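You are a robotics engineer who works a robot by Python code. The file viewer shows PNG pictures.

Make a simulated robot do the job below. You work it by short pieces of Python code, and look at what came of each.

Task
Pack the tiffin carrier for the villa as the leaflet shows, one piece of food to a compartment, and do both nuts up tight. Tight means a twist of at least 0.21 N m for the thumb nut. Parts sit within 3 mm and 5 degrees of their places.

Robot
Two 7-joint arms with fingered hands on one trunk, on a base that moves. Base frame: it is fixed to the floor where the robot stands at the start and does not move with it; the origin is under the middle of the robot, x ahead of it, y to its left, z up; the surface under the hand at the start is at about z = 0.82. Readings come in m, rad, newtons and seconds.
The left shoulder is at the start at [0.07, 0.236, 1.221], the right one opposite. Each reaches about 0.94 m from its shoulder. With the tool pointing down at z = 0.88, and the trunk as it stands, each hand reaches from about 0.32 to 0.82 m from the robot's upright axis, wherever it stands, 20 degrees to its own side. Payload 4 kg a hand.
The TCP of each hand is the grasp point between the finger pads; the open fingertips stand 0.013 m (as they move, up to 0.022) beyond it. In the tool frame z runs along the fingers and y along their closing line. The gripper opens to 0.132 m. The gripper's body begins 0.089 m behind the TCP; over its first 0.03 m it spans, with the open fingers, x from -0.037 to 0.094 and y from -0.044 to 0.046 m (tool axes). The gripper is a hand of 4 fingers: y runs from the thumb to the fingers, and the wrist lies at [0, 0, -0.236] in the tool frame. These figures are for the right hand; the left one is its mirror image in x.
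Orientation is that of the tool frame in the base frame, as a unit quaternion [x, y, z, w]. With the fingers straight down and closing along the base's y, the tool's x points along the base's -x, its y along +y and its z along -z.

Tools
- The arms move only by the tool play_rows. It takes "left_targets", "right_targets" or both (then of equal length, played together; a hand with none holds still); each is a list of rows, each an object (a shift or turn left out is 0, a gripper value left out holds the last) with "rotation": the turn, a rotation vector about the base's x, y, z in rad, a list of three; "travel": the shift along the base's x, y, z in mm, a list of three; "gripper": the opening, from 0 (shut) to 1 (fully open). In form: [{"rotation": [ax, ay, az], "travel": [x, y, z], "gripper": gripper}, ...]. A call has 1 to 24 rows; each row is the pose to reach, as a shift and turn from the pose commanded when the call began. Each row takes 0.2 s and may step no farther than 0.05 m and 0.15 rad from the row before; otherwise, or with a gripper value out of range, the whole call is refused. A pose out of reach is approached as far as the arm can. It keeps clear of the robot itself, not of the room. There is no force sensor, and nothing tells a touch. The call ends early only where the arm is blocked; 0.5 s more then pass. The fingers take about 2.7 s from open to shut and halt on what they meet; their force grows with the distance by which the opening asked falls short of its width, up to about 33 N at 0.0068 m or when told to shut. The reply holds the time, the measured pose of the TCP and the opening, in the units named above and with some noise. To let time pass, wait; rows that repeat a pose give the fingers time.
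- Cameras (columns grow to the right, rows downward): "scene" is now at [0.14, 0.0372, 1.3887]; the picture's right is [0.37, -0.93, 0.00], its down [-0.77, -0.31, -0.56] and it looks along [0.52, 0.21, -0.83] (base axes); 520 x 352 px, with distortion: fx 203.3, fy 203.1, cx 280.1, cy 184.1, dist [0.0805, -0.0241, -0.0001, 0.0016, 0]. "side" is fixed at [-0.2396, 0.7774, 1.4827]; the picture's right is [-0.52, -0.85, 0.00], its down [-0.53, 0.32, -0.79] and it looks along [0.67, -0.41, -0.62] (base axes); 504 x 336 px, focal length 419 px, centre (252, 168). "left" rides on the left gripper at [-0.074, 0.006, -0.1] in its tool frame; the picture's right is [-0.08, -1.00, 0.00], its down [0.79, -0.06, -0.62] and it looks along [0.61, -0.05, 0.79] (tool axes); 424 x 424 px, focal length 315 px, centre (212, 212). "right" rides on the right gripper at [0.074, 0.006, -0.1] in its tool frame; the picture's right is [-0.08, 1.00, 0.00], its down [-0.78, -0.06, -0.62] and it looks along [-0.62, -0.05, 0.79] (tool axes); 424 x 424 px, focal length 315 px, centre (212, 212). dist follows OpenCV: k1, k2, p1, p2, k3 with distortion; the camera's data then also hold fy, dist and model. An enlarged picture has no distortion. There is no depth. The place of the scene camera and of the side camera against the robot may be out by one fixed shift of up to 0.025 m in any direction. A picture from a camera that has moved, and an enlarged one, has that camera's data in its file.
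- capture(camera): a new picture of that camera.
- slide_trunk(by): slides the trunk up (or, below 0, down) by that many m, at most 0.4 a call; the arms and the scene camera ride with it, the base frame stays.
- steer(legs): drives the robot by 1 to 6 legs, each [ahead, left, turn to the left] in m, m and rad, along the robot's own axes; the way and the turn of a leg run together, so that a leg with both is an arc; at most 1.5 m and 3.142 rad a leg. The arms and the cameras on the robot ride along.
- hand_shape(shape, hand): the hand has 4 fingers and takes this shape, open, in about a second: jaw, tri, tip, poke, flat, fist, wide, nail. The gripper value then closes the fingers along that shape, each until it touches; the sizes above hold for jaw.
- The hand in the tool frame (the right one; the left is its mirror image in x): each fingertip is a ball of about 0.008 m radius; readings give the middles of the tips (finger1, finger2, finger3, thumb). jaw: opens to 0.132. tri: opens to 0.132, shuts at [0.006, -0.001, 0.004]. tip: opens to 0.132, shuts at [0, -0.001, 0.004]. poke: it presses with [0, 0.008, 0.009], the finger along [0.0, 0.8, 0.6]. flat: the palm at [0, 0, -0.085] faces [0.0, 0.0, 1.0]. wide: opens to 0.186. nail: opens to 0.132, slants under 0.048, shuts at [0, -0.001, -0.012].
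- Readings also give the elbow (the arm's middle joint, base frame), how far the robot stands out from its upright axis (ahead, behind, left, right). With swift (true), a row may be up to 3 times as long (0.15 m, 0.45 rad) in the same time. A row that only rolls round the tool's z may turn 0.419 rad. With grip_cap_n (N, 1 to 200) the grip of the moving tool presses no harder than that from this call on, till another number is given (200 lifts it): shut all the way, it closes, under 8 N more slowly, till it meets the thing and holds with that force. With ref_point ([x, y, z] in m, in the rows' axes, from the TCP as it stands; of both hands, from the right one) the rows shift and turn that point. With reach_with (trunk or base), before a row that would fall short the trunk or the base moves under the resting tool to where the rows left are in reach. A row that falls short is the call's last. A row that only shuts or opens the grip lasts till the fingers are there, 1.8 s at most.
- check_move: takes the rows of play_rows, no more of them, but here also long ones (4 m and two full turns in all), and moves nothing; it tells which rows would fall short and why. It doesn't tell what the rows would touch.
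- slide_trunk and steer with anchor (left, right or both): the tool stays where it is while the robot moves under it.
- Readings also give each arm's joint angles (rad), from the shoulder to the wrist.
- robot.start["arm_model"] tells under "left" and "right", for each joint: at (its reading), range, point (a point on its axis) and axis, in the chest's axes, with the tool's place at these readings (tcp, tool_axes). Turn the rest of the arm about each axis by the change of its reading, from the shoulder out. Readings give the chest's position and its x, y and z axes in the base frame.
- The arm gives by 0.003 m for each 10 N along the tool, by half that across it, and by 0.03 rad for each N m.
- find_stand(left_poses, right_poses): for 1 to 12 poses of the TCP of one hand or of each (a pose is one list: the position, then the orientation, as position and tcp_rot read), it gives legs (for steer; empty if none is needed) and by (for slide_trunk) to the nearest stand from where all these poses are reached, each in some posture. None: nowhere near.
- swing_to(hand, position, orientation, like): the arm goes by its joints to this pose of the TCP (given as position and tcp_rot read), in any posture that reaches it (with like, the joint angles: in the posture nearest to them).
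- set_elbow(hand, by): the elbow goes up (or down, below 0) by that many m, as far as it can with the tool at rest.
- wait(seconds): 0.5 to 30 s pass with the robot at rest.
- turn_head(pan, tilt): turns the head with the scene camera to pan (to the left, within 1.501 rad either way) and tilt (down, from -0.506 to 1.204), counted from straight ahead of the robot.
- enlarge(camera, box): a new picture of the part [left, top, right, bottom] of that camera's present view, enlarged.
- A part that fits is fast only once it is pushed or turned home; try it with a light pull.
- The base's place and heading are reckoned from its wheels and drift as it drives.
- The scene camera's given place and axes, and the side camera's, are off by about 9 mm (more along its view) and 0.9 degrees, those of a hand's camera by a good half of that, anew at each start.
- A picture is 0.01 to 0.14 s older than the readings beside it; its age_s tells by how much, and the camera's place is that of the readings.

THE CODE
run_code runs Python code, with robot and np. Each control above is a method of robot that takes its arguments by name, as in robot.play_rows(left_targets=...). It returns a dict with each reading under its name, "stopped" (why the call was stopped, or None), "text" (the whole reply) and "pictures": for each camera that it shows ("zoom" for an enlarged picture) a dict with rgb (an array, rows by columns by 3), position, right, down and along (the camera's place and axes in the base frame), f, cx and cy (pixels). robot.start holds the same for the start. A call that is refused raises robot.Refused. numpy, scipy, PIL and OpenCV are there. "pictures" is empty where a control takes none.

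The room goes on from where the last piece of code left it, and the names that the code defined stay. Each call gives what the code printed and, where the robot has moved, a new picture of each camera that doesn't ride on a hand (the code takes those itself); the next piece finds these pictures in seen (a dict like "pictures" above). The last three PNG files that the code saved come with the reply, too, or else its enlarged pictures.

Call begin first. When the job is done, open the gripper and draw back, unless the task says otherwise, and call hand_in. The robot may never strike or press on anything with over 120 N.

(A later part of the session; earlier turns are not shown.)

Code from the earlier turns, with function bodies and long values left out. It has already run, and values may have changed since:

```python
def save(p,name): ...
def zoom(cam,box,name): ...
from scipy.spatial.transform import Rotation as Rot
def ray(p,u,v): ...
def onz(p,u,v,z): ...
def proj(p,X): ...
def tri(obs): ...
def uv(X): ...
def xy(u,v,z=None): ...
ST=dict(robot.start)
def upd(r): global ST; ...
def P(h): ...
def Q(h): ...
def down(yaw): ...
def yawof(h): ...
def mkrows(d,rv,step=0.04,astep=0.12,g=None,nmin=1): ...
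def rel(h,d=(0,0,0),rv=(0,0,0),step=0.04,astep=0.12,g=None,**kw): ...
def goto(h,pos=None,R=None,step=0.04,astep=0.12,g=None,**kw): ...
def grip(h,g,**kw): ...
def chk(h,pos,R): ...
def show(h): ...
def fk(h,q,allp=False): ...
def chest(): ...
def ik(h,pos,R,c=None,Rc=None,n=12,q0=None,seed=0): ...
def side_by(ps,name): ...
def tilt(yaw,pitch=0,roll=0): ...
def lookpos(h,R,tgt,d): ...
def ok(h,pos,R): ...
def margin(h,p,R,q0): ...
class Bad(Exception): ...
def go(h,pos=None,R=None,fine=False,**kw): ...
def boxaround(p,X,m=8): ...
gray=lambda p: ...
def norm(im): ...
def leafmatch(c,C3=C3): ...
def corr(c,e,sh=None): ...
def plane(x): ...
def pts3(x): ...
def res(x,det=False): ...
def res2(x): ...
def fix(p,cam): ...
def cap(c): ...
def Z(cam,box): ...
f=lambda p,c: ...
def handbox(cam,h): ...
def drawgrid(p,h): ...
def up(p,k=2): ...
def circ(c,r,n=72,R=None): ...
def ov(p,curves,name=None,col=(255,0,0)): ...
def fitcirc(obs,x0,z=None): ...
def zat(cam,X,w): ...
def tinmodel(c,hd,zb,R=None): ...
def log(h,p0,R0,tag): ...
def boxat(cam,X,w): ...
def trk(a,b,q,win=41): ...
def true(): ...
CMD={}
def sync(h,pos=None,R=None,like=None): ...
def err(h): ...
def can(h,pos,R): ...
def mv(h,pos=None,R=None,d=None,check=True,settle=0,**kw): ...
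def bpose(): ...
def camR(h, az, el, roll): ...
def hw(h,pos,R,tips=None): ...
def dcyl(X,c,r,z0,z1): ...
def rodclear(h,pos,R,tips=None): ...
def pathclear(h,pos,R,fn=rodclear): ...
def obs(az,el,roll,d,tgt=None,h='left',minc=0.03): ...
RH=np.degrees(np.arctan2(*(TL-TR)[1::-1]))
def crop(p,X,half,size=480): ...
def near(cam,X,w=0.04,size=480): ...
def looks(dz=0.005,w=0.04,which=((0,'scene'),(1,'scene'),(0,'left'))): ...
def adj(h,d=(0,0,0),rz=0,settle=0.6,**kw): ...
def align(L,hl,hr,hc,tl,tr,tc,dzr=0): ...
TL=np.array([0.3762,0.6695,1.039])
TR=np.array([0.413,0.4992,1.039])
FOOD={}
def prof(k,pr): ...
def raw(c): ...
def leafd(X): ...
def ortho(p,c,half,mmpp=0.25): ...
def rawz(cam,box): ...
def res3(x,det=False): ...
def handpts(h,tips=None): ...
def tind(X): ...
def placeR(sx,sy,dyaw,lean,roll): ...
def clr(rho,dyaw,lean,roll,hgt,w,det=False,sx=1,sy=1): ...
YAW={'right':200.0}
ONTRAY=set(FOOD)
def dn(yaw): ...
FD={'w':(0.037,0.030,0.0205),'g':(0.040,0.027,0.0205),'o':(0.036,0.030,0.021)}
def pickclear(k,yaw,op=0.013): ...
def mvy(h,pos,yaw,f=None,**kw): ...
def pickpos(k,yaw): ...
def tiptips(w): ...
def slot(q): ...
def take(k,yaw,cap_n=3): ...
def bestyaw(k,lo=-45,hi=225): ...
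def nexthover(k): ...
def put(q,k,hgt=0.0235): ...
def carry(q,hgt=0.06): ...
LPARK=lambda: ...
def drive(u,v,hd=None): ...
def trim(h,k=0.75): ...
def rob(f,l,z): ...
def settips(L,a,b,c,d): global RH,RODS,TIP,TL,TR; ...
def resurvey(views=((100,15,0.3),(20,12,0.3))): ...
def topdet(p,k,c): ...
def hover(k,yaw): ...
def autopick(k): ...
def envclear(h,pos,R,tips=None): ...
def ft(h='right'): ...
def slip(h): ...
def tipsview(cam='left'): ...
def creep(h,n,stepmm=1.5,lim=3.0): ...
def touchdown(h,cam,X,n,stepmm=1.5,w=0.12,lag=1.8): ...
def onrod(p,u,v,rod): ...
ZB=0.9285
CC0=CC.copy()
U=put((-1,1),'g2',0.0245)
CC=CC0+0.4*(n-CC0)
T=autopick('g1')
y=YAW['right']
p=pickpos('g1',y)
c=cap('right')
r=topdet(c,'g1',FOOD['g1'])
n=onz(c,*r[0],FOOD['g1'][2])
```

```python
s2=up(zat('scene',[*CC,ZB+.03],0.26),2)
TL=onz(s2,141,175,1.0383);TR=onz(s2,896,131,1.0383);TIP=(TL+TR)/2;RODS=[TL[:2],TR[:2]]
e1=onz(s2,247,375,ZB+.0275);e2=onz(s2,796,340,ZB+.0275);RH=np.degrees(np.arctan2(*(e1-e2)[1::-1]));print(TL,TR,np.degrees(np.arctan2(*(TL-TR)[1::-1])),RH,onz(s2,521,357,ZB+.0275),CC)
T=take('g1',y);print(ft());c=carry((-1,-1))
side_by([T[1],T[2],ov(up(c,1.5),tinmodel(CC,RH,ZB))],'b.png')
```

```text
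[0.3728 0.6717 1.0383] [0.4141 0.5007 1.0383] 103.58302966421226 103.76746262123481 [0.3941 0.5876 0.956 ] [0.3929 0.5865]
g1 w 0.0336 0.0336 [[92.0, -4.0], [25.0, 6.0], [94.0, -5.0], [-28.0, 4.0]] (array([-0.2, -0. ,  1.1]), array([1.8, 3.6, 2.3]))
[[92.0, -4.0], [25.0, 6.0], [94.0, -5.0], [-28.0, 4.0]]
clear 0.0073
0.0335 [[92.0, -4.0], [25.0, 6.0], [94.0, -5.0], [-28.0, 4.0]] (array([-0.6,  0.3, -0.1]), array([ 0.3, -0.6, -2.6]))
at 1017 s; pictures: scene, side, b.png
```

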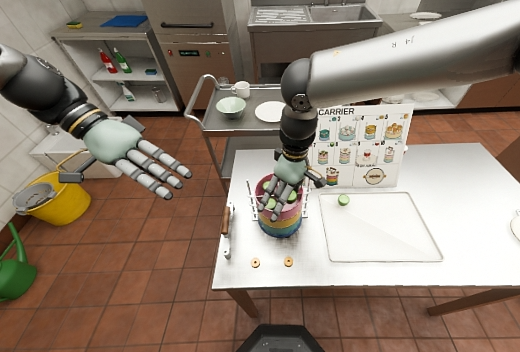

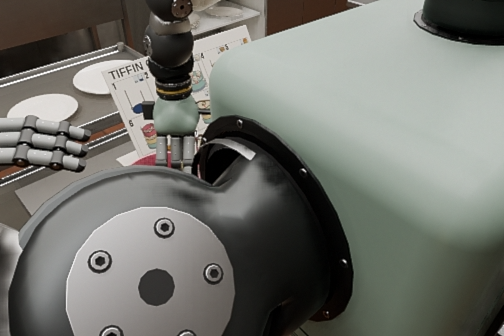

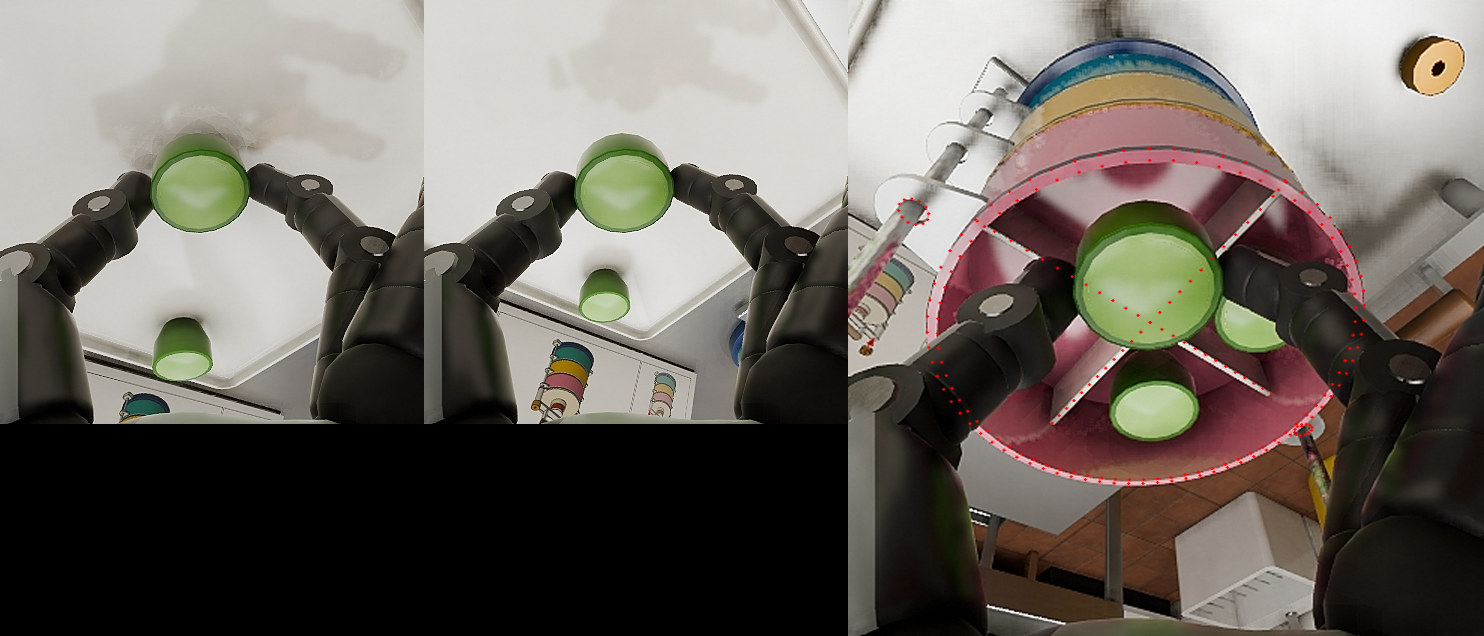

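```python
FD['g']=(0.0385,0.027,0.0205)
U=put((-1,-1),'g1',0.0255)
T=autopick('g4');c=carry((1,-1))
side_by(U,'a.png');side_by([T[1],T[2],ov(up(c,1.5),tinmodel(CC,RH,ZB))],'b.png')
```

```text
down [-1.    0.05  0.55] (array([-0.7,  0.8,  0.1]), array([ 0.3, -0.6, -2.6])) 0.0338 [[92.0, -4.0], [25.0, 6.0], [94.0, -5.0], [-28.0, 4.0]]
open 0.0399 [[92.0, -4.0], [28.0, 7.0], [90.0, -2.0], [-31.0, 4.0]]
g4 best (np.float64(0.039284095108790315), 160)
seen off [-1.3  0.2  0. ] (array([-0.8,  0.1,  0.6]), array([-2.6, -2.9, -2.8]))
g4 w 0.0349 0.0352 [[91.0, -3.0], [26.0, 6.0], [91.0, -4.0], [-28.0, 4.0]] (array([-1.6, -0.1, -0.3]), array([-2.7, -2.9, -5.1]))
clear 0.0074
0.0352 [[91.0, -3.0], [26.0, 6.0], [91.0, -4.0], [-28.0, 4.0]] (array([ 0.7, -0. , -2. ]), array([-4. ,  0.5,  1.6]))
at 1055 s; pictures: scene, side, a.png, b.png
```

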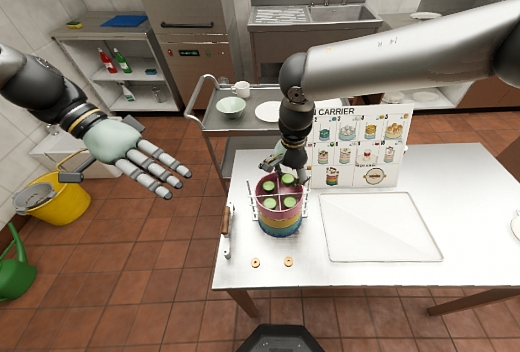

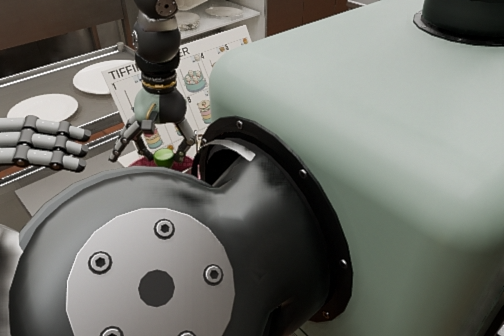

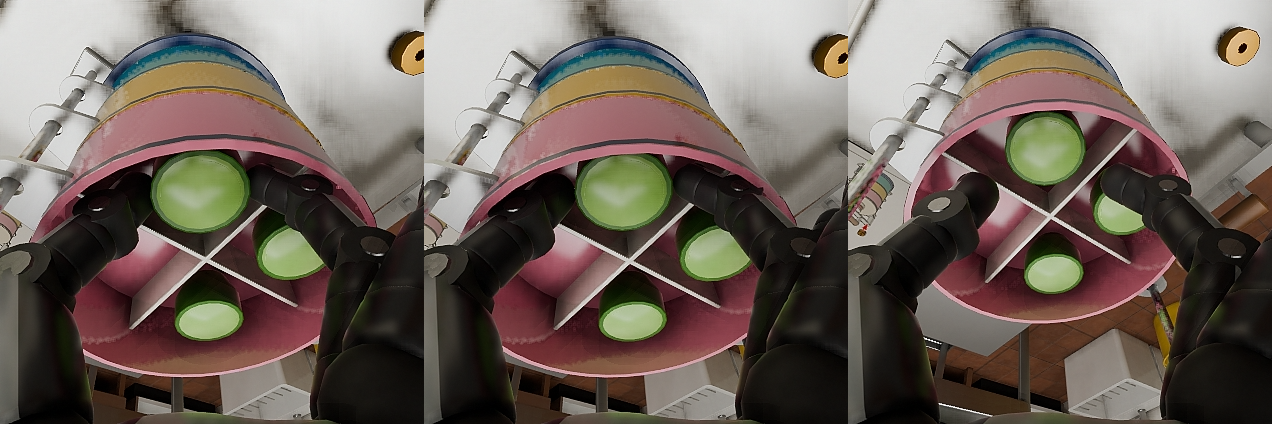

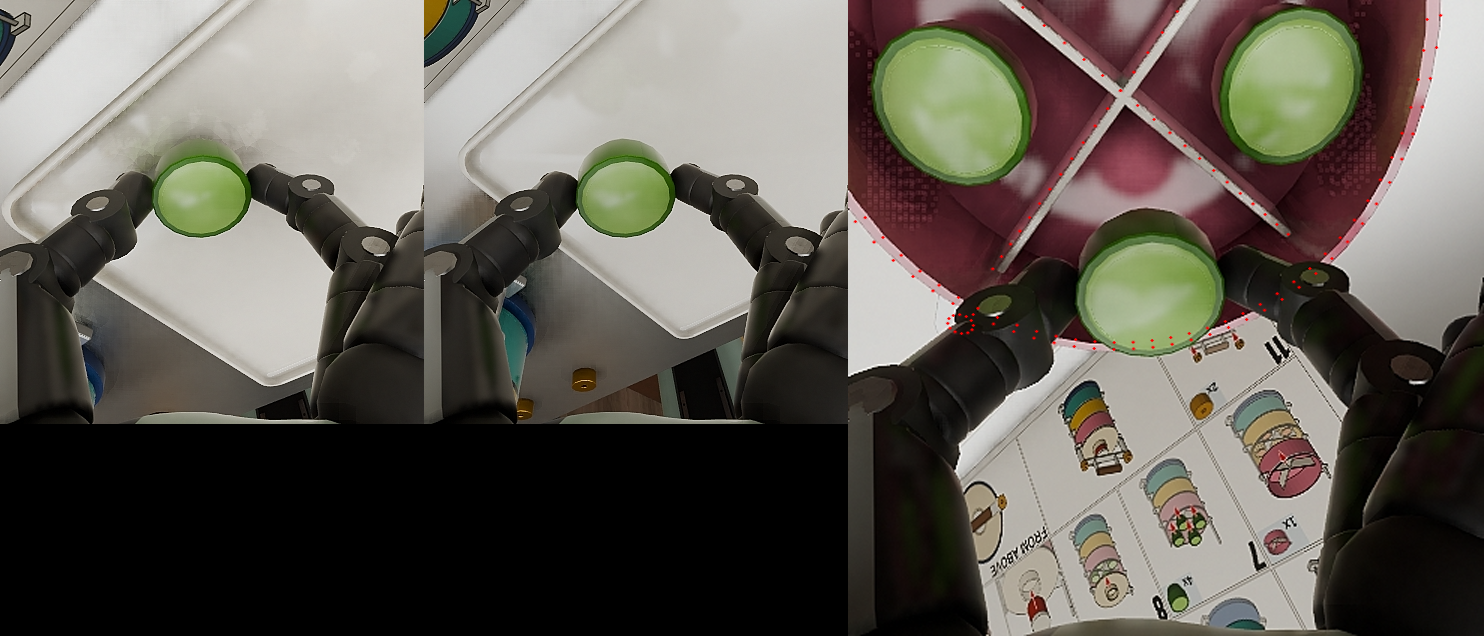

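```python
U=put((1,-1),'g4',0.0255)
mvy('right',xy(0.45,0.29,1.13),90,down)
side_by(U+[zat('scene',[*CC,ZB+.03],0.25)],'a.png')
upd(robot.hand_shape(shape='jaw',hand='right'))
assert pathclear('left',LPARK(),down(170),envclear)>0.04
mv('left',LPARK(),down(170));YAW['left']=170
drive(-0.04,0.0)
for h in CMD: sync(h,*CMD[h])
LC=xy(0.42,-0.305,0.83);V=[]
for yaw,pi,d in [(100,10,0.25),(10,10,0.25)]:
    R=tilt(yaw,pi);p=lookpos('right',R,LC,d);print(uv(p),p[2])
    mv('right',p,R,settle=0.8);V.append(up(cap('right')));YAW['right']=yaw
side_by(V,'b.png')
```

```text
down [ 0.3  -0.05 -2.15] (array([0.3, 0.5, 1.4]), array([-4. ,  0.5,  1.6])) 0.0346 [[91.0, -3.0], [26.0, 6.0], [91.0, -4.0], [-27.0, 4.0]]
open 0.0421 [[91.0, -3.0], [29.0, 4.0], [91.0, -4.0], [-29.0, 2.0]]
base [-0.0416  0.0054  0.154 ] [-0.0401  0.0123] [(array([ 1.6, -1.2,  1.4]), array([-1.4,  1.4,  4.5])), (array([-0.9,  0.3,  1.3]), array([2.2, 1.8, 6.4]))]
[ 0.414  -0.3672] 0.9388764313050331
[ 0.3578 -0.299 ] 0.9388764313050331
at 1084 s; pictures: scene, side, a.png, b.png
```

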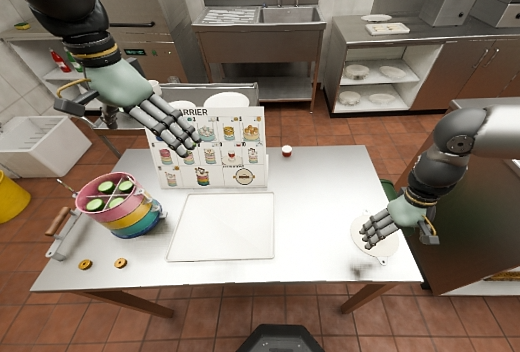

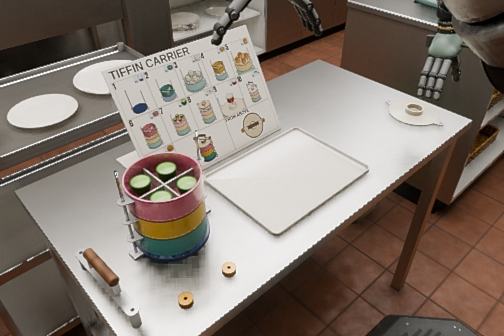

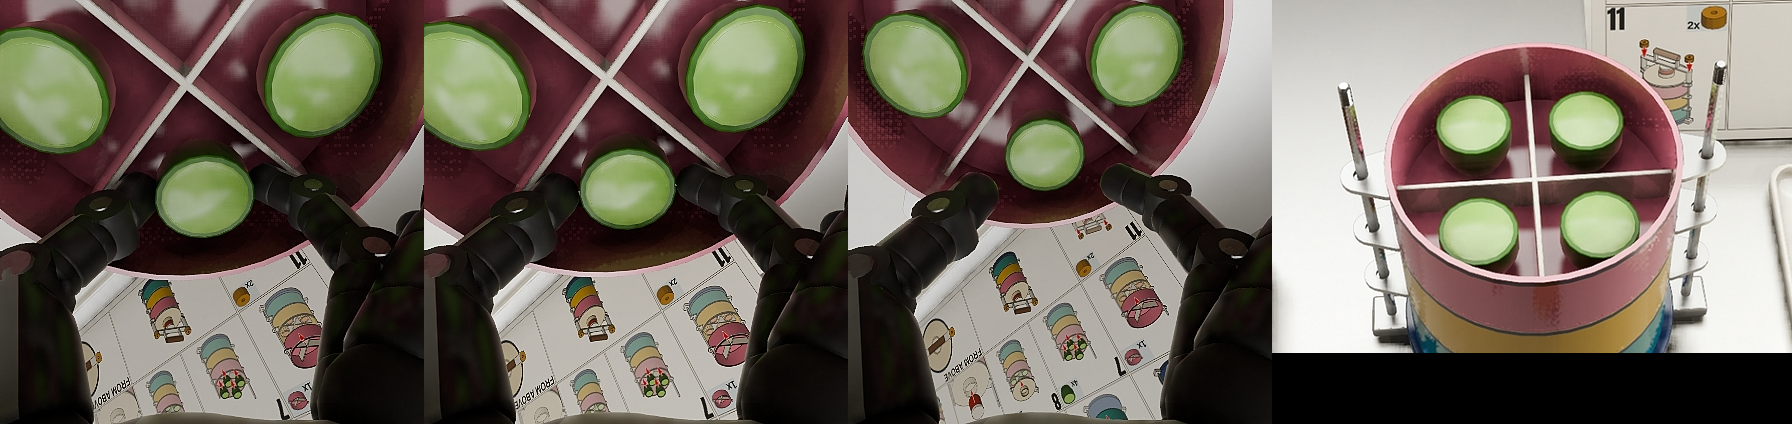

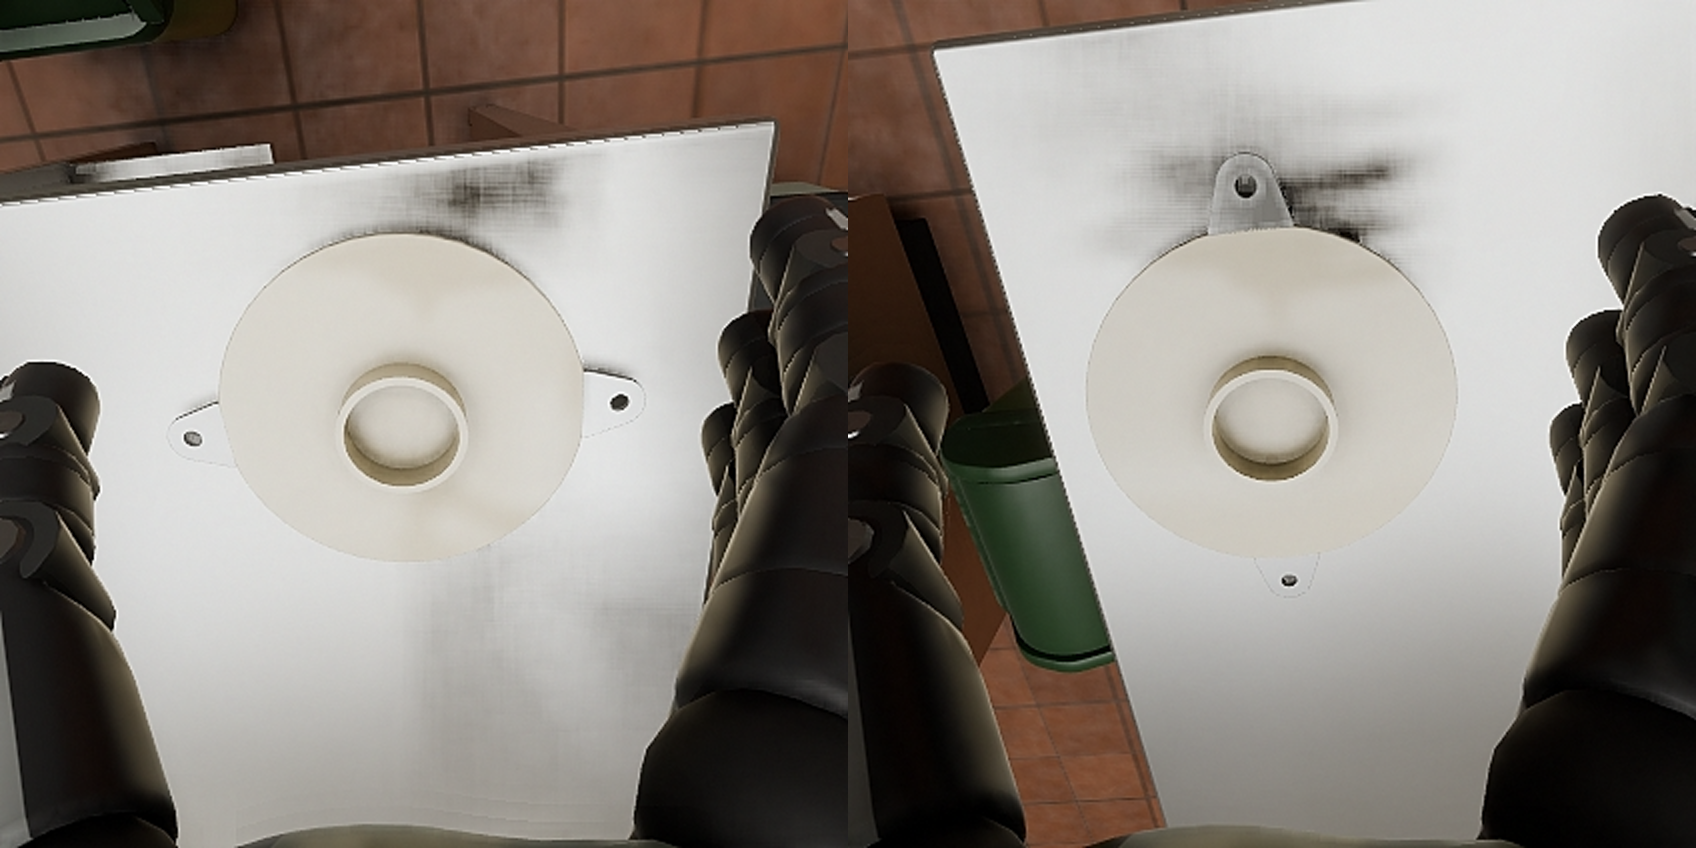

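```python
a=tri([(V[0],619,402),(V[1],1245-848,186)]);b=tri([(V[0],193,438),(V[1],1289-848,580)]);print(a,b,np.linalg.norm(a[0]-b[0]))
ring=fitcirc([(V[0],335,433),(V[0],468,433),(V[0],401,377),(V[0],401,492),(V[1],1203-848,428),(V[1],1339-848,428),(V[1],1271-848,370),(V[1],1271-848,488)],[.465,-.23,.838,.026]);print('ring out',ring)
rin=fitcirc([(V[0],343,433),(V[0],460,433),(V[0],401,385),(V[0],401,486),(V[1],1211-848,428),(V[1],1330-848,428),(V[1],1271-848,378),(V[1],1271-848,481)],[.465,-.23,.838,.026]);print('ring in',rin)
disc=fitcirc([(V[0],219,400),(V[0],584,400),(V[0],401,234),(V[0],401,562),(V[1],1086-848,392),(V[1],1457-848,392),(V[1],1271-848,227),(V[1],1271-848,558)],[.465,-.23,.825,.075]);print('disc',disc)
LID=((a[0]+b[0])/2)[:2];hd=np.degrees(np.arctan2(*(b[0]-a[0])[1::-1]));print(LID,hd)
sd_=up(zat('side',[*LID,0.83],0.2),2)
ov(sd_,[circ(ring[0][:3],ring[0][3],36),circ([*LID,disc[0][2]],ring[0][3],36)],'a.png');
```

```text
(array([ 0.3778, -0.2433,  0.8267]), [0.0002, 0.0002]) (array([ 0.5502, -0.2095,  0.8257]), [0.0, 0.0]) 0.175692040042965
ring out (array([ 0.4639, -0.2262,  0.8403,  0.0259]), array([-0.2,  0.3,  0. , -0.3,  0. ,  0.4, -0.3,  0.1,  0. ]))
ring in (array([ 0.4638, -0.2263,  0.8406,  0.0227]), array([ 0. ,  0.2,  0. , -0.2,  0. ,  0.2, -0.3, -0.1,  0. ]))
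disc (array([ 0.4641, -0.2261,  0.826 ,  0.0743]), array([-0.2, -0.1,  0.6,  0.5, -0. ,  0.1, -0.5, -0.4,  0. ]))
[ 0.464  -0.2264] 11.065484341737315
at 1084 s; pictures: a.png
```

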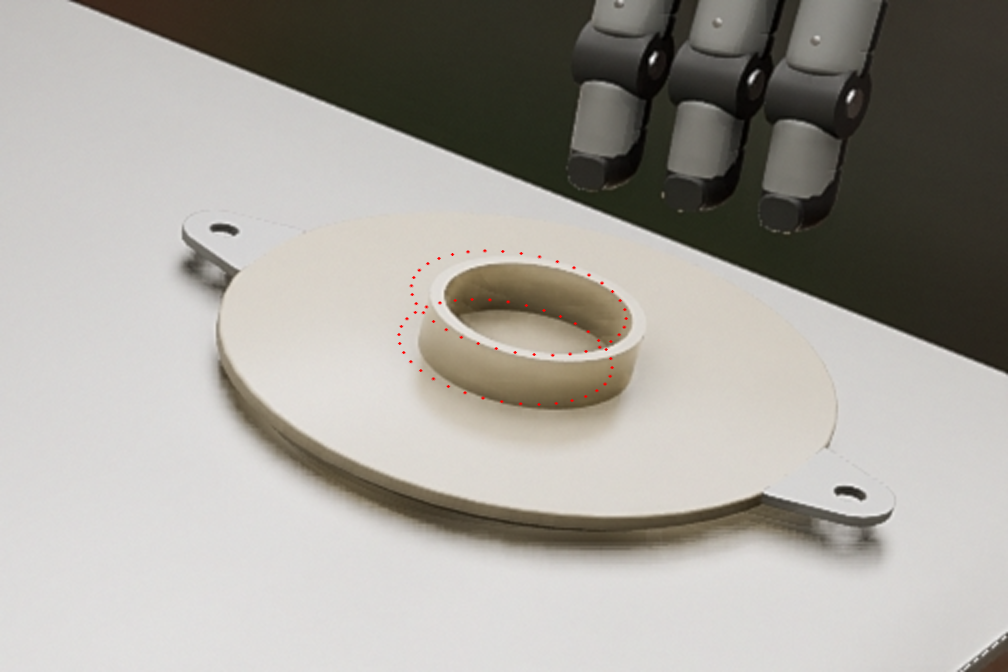

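```python
def lidmodel(c,hd,zt):
    R=Rot.from_euler('z',hd,degrees=True);o=np.array([c[0],c[1],zt])
    return [o+R.apply(l) for l in [circ([0,0,0],.0745),circ([0,0,.014],.026,36),circ([0,0,.014],.0227,36),circ([.088,0,0],.004,12),circ([-.088,0,0],.004,12)]]
grip('right',0.072/0.132)
mvy('right',[*LID,0.90],hd,settle=0.5);sync('right',[*LID,0.885],down(hd));mv('right',[*LID,0.865],step=0.007,settle=0.6);print(err('right'),ft())
side_by([ov(up(cap('right')),lidmodel(LID,hd,0.8265)),up(zat('side',[*LID,0.84],0.2),2)],'a.png')
```

```text
(array([-1.5,  1.5,  0.2]), array([-2.4,  3.8, -0.8])) [[45.0, 5.0], [45.0, 5.0], [45.0, 6.0], [-46.0, 4.0]]
at 1090 s; pictures: scene, side, a.png
```

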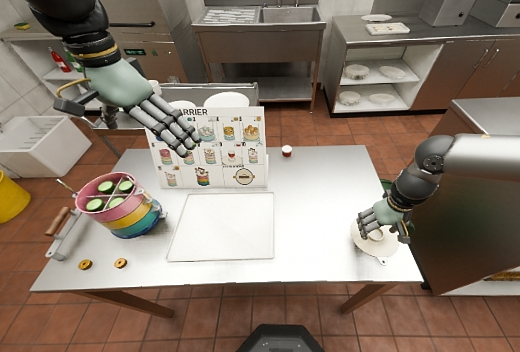

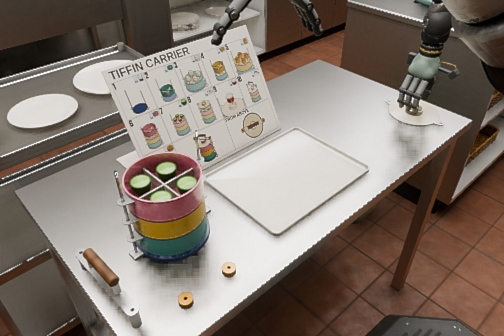

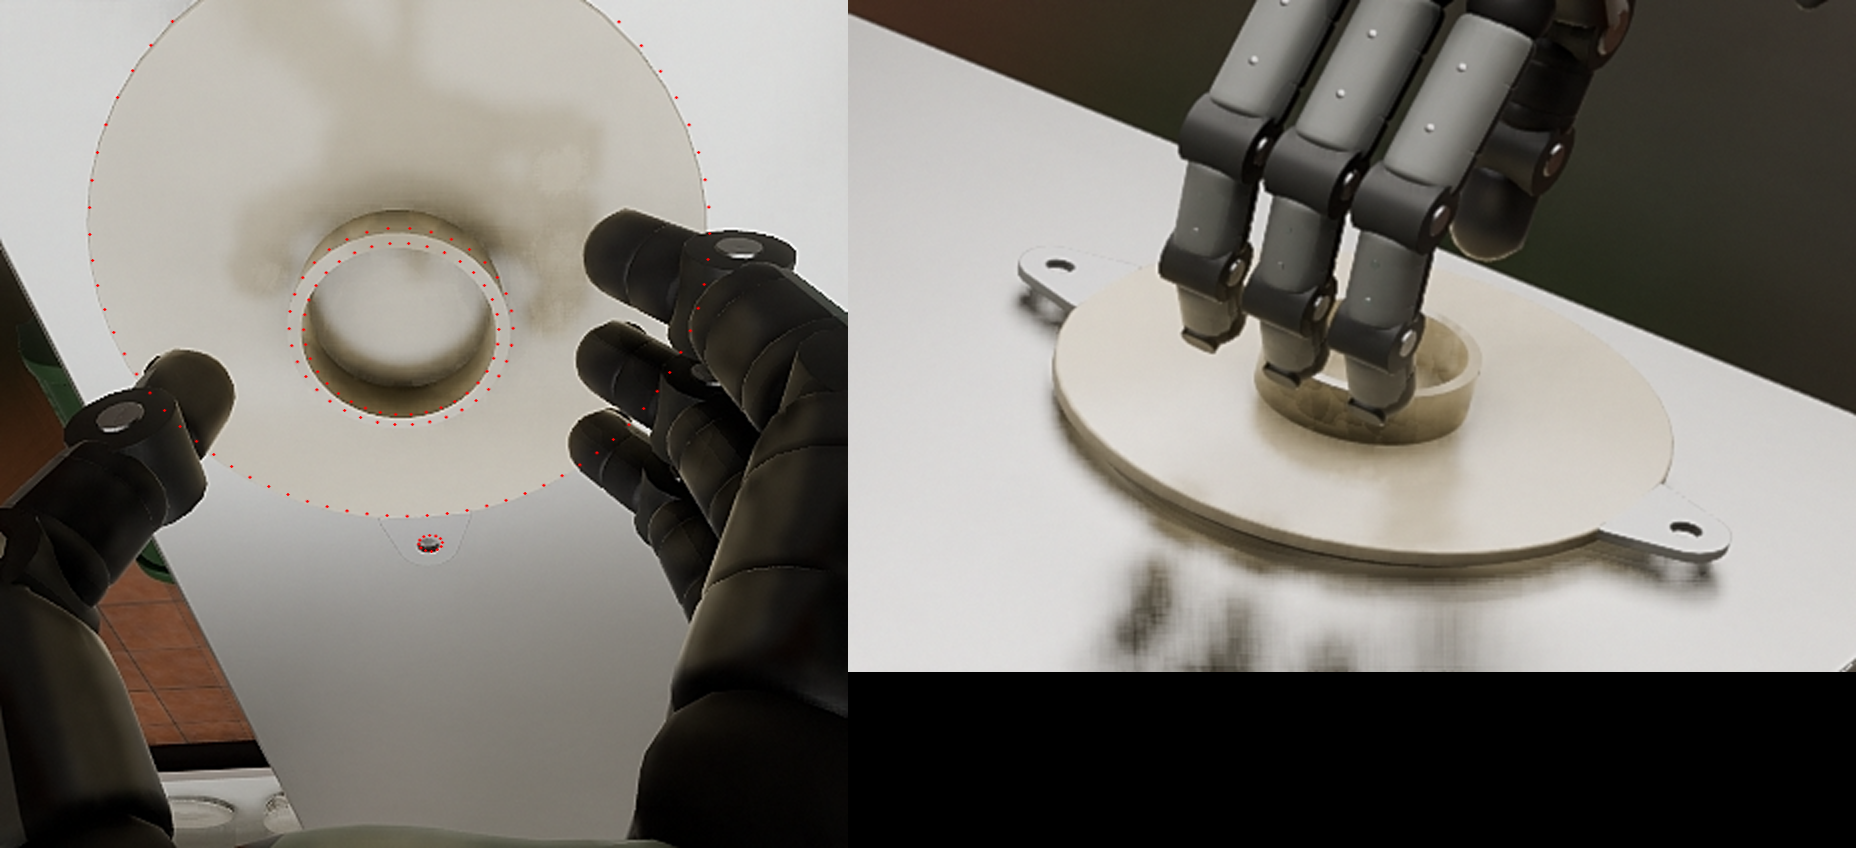

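```python
trim('right',0.5)
mv('right',[*LID,0.847],step=0.005,settle=0.5);print(err('right'))
mv('right',[*LID,0.842],step=0.002,settle=0.5);print(err('right'));A=cap('right');S1=zat('side',[*LID,0.84],0.2)
grip('right',0.2,grip_cap_n=14);upd(robot.wait(seconds=1.5));print(ST['right_grip_width'],ST['right_fingertips']);B=cap('right')
mv('right',d=[0,0,0.006],step=0.0015,settle=0.8);mv('right',d=[0,0,0.014],step=0.004,settle=0.8);print(err('right'),ST['right_grip_width'],ft())
side_by([A,B,cap('right')],'a.png');side_by([up(S1,1.5),up(zat('side',[*LID,0.85],0.2),1.5)],'b.png')
```

```text
(array([ 1.3, -0.2,  1.3]), array([-2.4,  3.8, -0.8]))
(array([-0.2, -0.3, -0.4]), array([-2.4,  3.8, -0.8]))
0.0424 [[0.0235, 0.0235, 0.0033], [-0.0002, 0.0333, 0.0049], [-0.0223, 0.0242, 0.0043], [-0.0009, -0.0314, 0.003]]
(array([ 1.5, -0.8,  0. ]), array([-0.4,  4. , -2.8])) 0.0419 [[24.0, 3.0], [33.0, 5.0], [24.0, 4.0], [-31.0, 3.0]]
at 1100 s; pictures: scene, side, a.png, b.png
```

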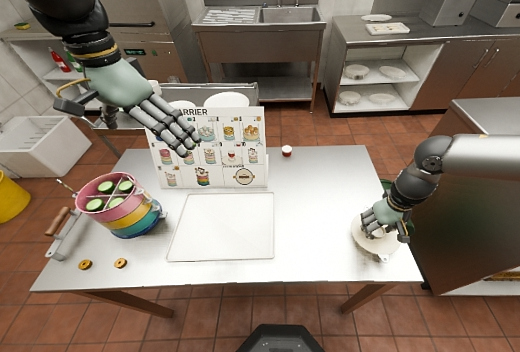

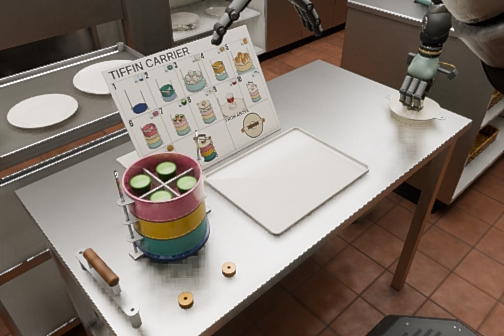

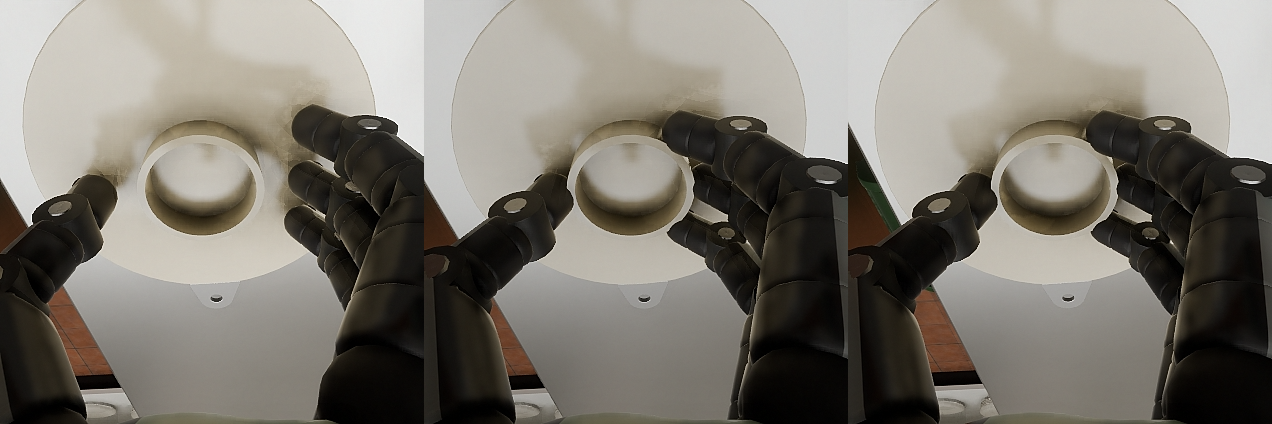

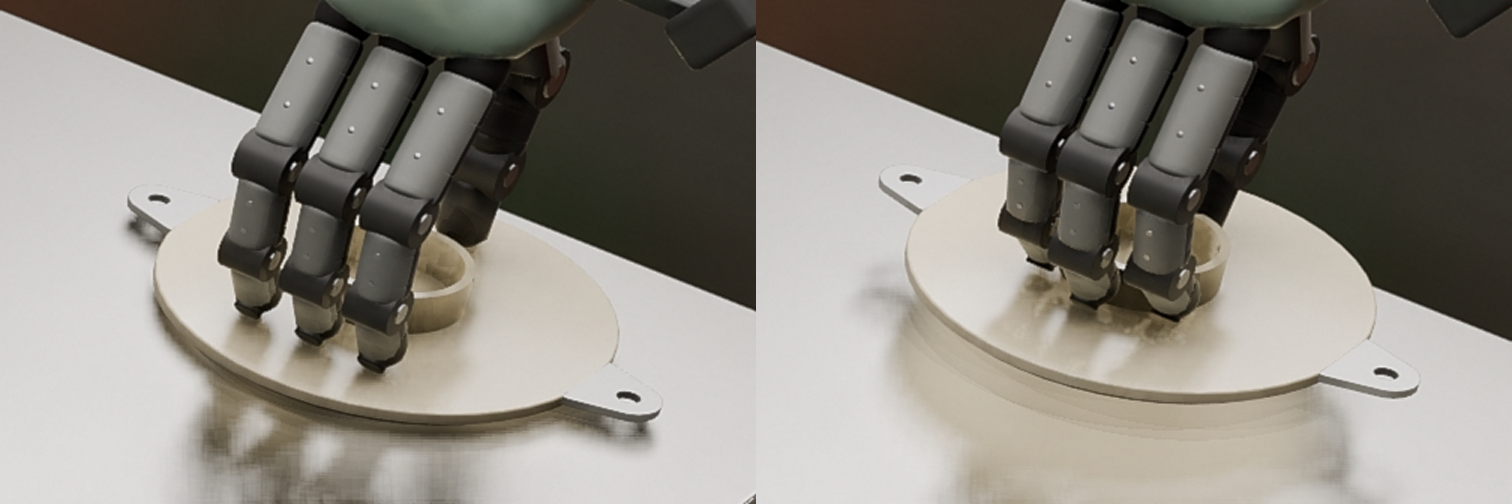

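```python
ref=cap('right');ptsH=np.float32([[220,298],[207,135],[207,234],[160,200]])
mv('right',d=[0,0,0.1],step=0.02)
mvy('right',rob(0.5,-0.22,1.13),70,step=0.03,astep=0.1)
drive(-0.04,0.50)
for h in CMD: sync(h,*CMD[h])
print(slip('right'),ST['left_shape'])
print(obs(-70,20,-45,.37,minc=0.04));print(obs(-35,20,-90,.34))
L=tipsview('left')
```

```text
base [-0.124   0.4768  0.16  ] [-0.0427  0.4908] [(array([ 0.4, -1.1, -0.1]), array([ 2.1,  3.9, -3.5])), (array([ 0.7, -4.3, -0.9]), array([2.2, 1.8, 2.4]))]
[0.27 0.36] wide
0.16468460002972457
0.14899407942782364
at 1117 s; pictures: scene, side, a.png
```

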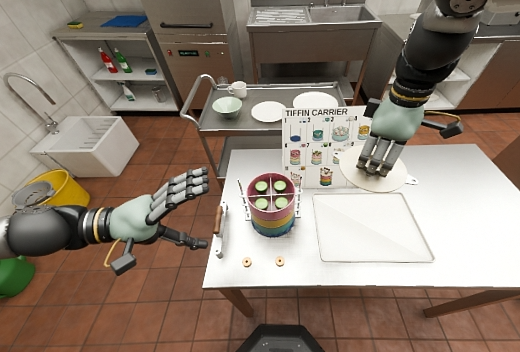

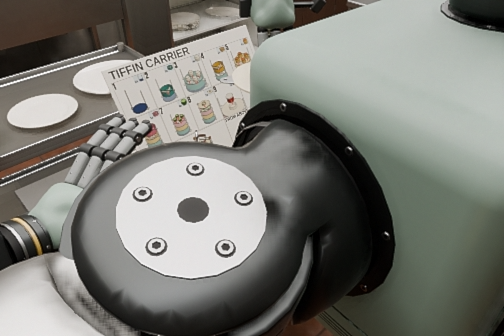

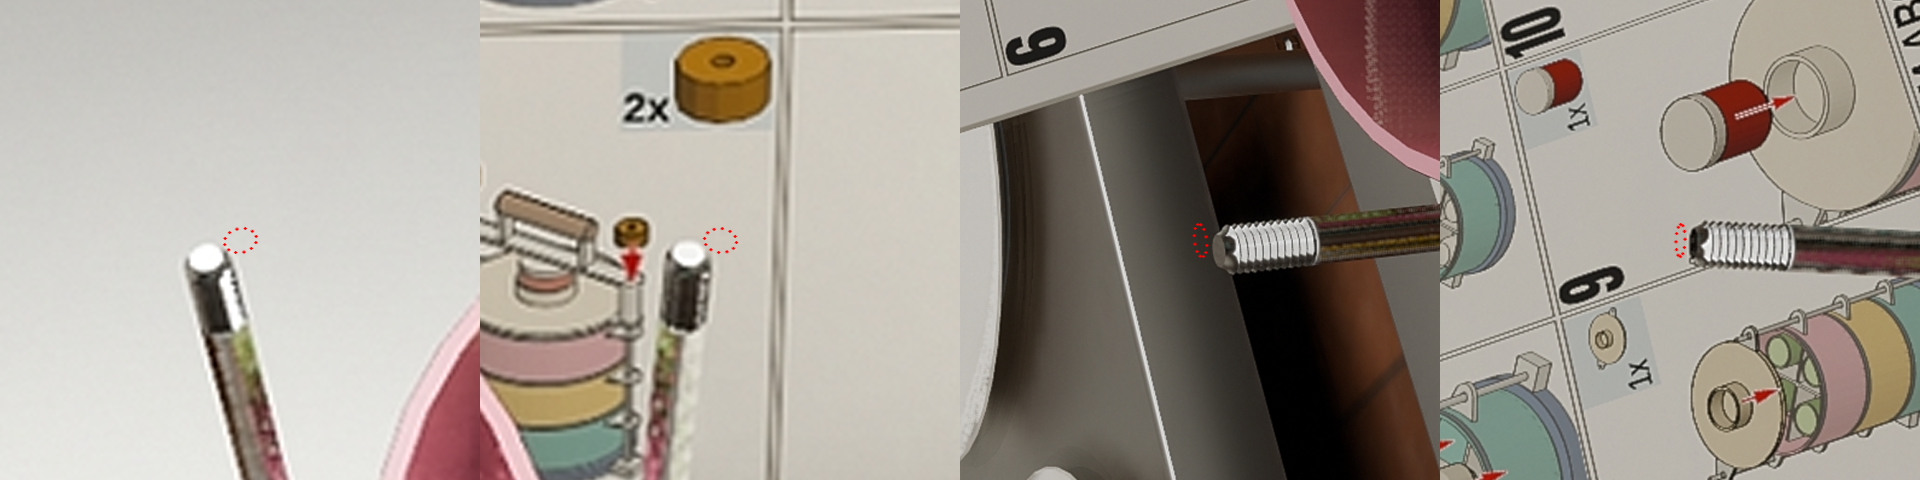

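```python
settips(L,(205,257),(208,254),(261,250),(256,244))
mvy('right',[TIP[0]+.001,TIP[1]-.002,1.12],RH,step=0.03,astep=0.1)
mv('right',[*CMD['right'][0][:2],1.072],step=0.008,settle=0.8);print(err('right'),slip('right'))
WL=((0,'scene'),(1,'scene'),(0,'left'),(1,'left'))
L=looks(dz=0.008,which=WL)
```

```text
(array([0.3689, 0.6745, 1.038 ]), [0.0008, 0.0008]) (array([0.4108, 0.504 , 1.0379]), [0.0005, 0.0005]) 0.17554157867517028
[0.3899 0.5892 1.038 ] 103.82948028460774
(array([-1.2, -0.2, -1.2]), array([-1.2, -1.6, -0.4])) [ 9.82 -1.4 ]
at 1122 s; pictures: scene, side, a.png
```

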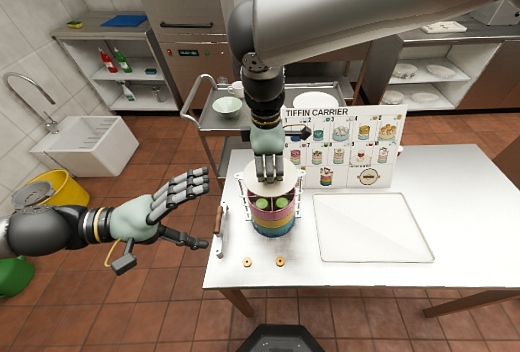

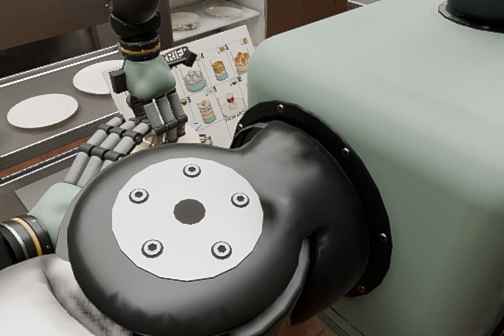

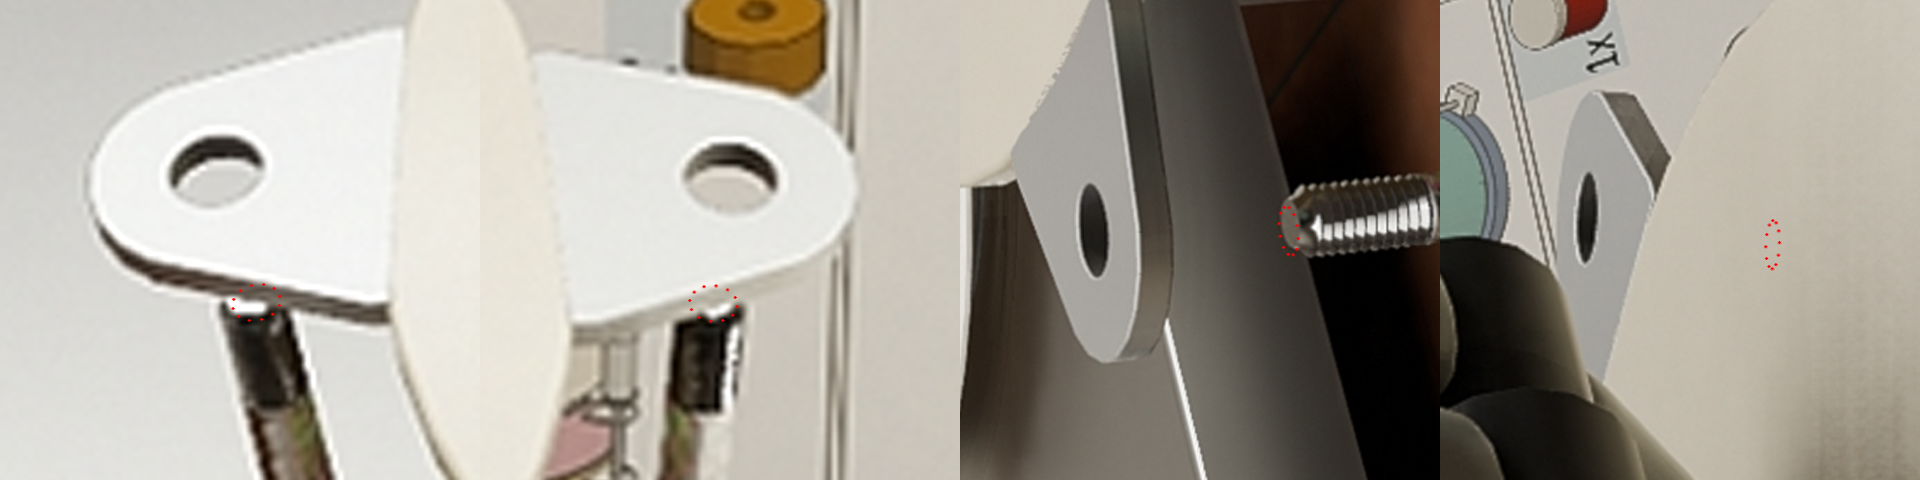

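```python
hl=tri([(L[0],217,172),(L[2],133,230)]);hr=tri([(L[1],251,179),(L[3],147,217)]);print(hl,hr)
dzr=hr[0][2]-hl[0][2]
d,rz=align(L,(217,172),(251,179),(133,230),(249,300),(232,302),(331,224),dzr)
side_by([ref,cap('right')],'b.png')
adj('right',(d[0],d[1],d[2]+6.5),rz,step=0.004)
L=looks(dz=0.004,which=WL)
```

```text
(array([0.3669, 0.6736, 1.0564]), [0.0006, 0.0006]) (array([0.4097, 0.5034, 1.0543]), [0.0004, 0.0004])
res [0.0006, 0.0006] [0.0005, 0.0005] tip [0.3683 0.6745 1.0383] dL [  1.3898   0.8881 -18.0521] dR [  0.4533   0.436  -16.008 ] rz -0.0058 span 0.17594613017870586
at 1123 s; pictures: scene, side, b.png, a.png
```

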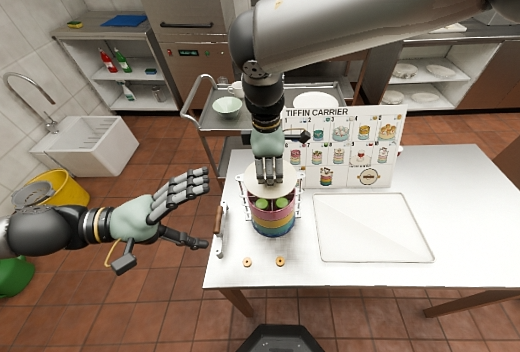

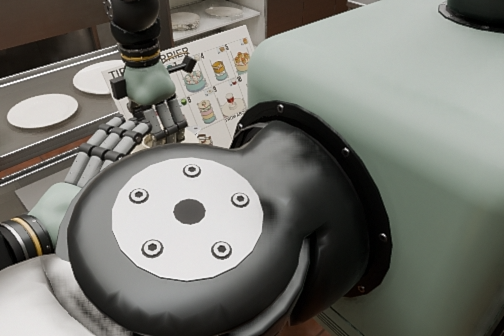

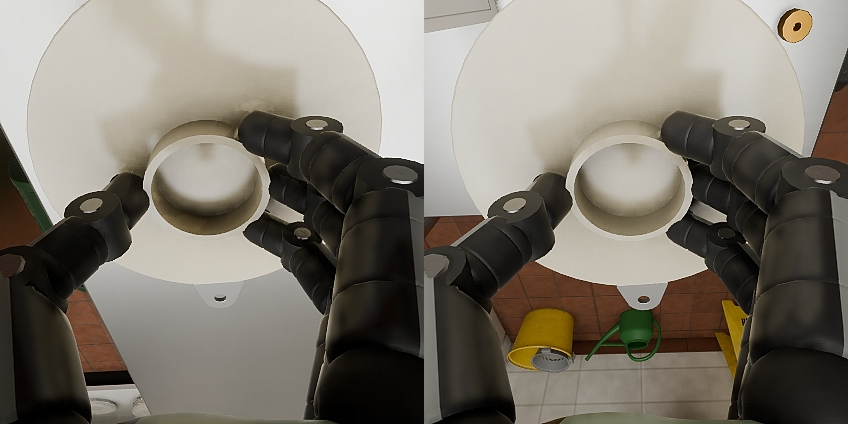

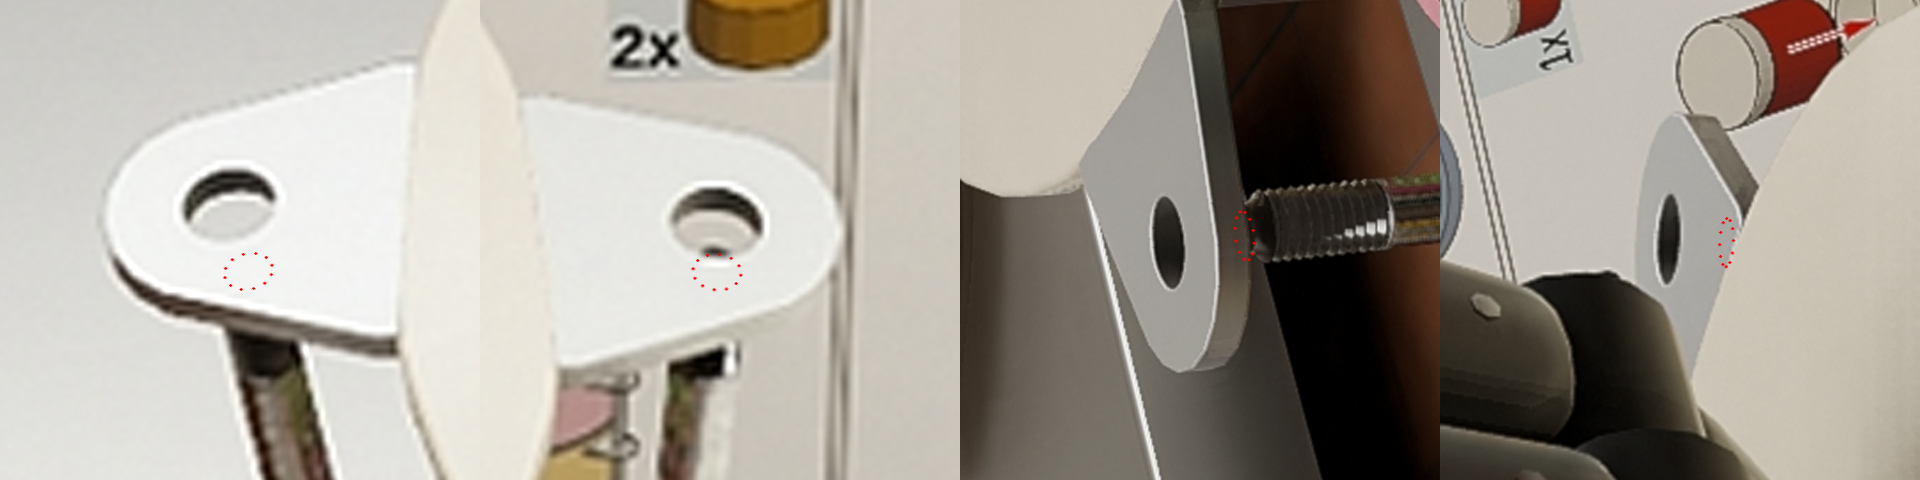

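```python
d,rz=align(L,(229,205),(237,222),(208,243),(241,269),(236,271),(286,229),dzr)
adj('right',(d[0]*0.8,d[1]*0.8,0),rz*0.8)
ref=cap('right');ptsH=np.float32([[220,298]])
creep('right',7,1.5,2.8)
L=looks(dz=0.0,which=WL)
```

```text
res [0.0005, 0.0005] [0.0005, 0.0005] tip [0.3683 0.6745 1.0384] dL [-1.3097 -0.2815 -6.6383] dR [-1.3582 -0.415  -4.5941] rz -0.0004 span 0.1759425207374827
1.06 (array([ 0.3, -0. , -1.6]), array([-0. , -0. , -2.7])) [-0.02 -0.05]
1.0585 (array([-1. , -1.2, -1.2]), array([-0. , -0. , -2.7])) [ 0.01 -0.02]
1.057 (array([-0.6, -0.3,  0.1]), array([-0. , -0. , -1.4])) [ 0.28 -1.61]
1.0555 (array([ 0.2,  0.3, -0.3]), array([-0. , -0. , -2.7])) [-0.17 -3.47]
1.054 (array([-0.4, -0.6, -1.2]), array([-2.8, -0.3, -2.7])) [-0.29 -4.45]
1.0525 (array([0.1, 0.4, 0. ]), array([-0. , -0. , -2.7])) [ 0.06 -1.71]
1.051 (array([ 0.3,  0.2, -0.5]), array([-0. , -0. , -1.4])) [-0.7  -1.38]
at 1132 s; pictures: scene, side, a.png
```

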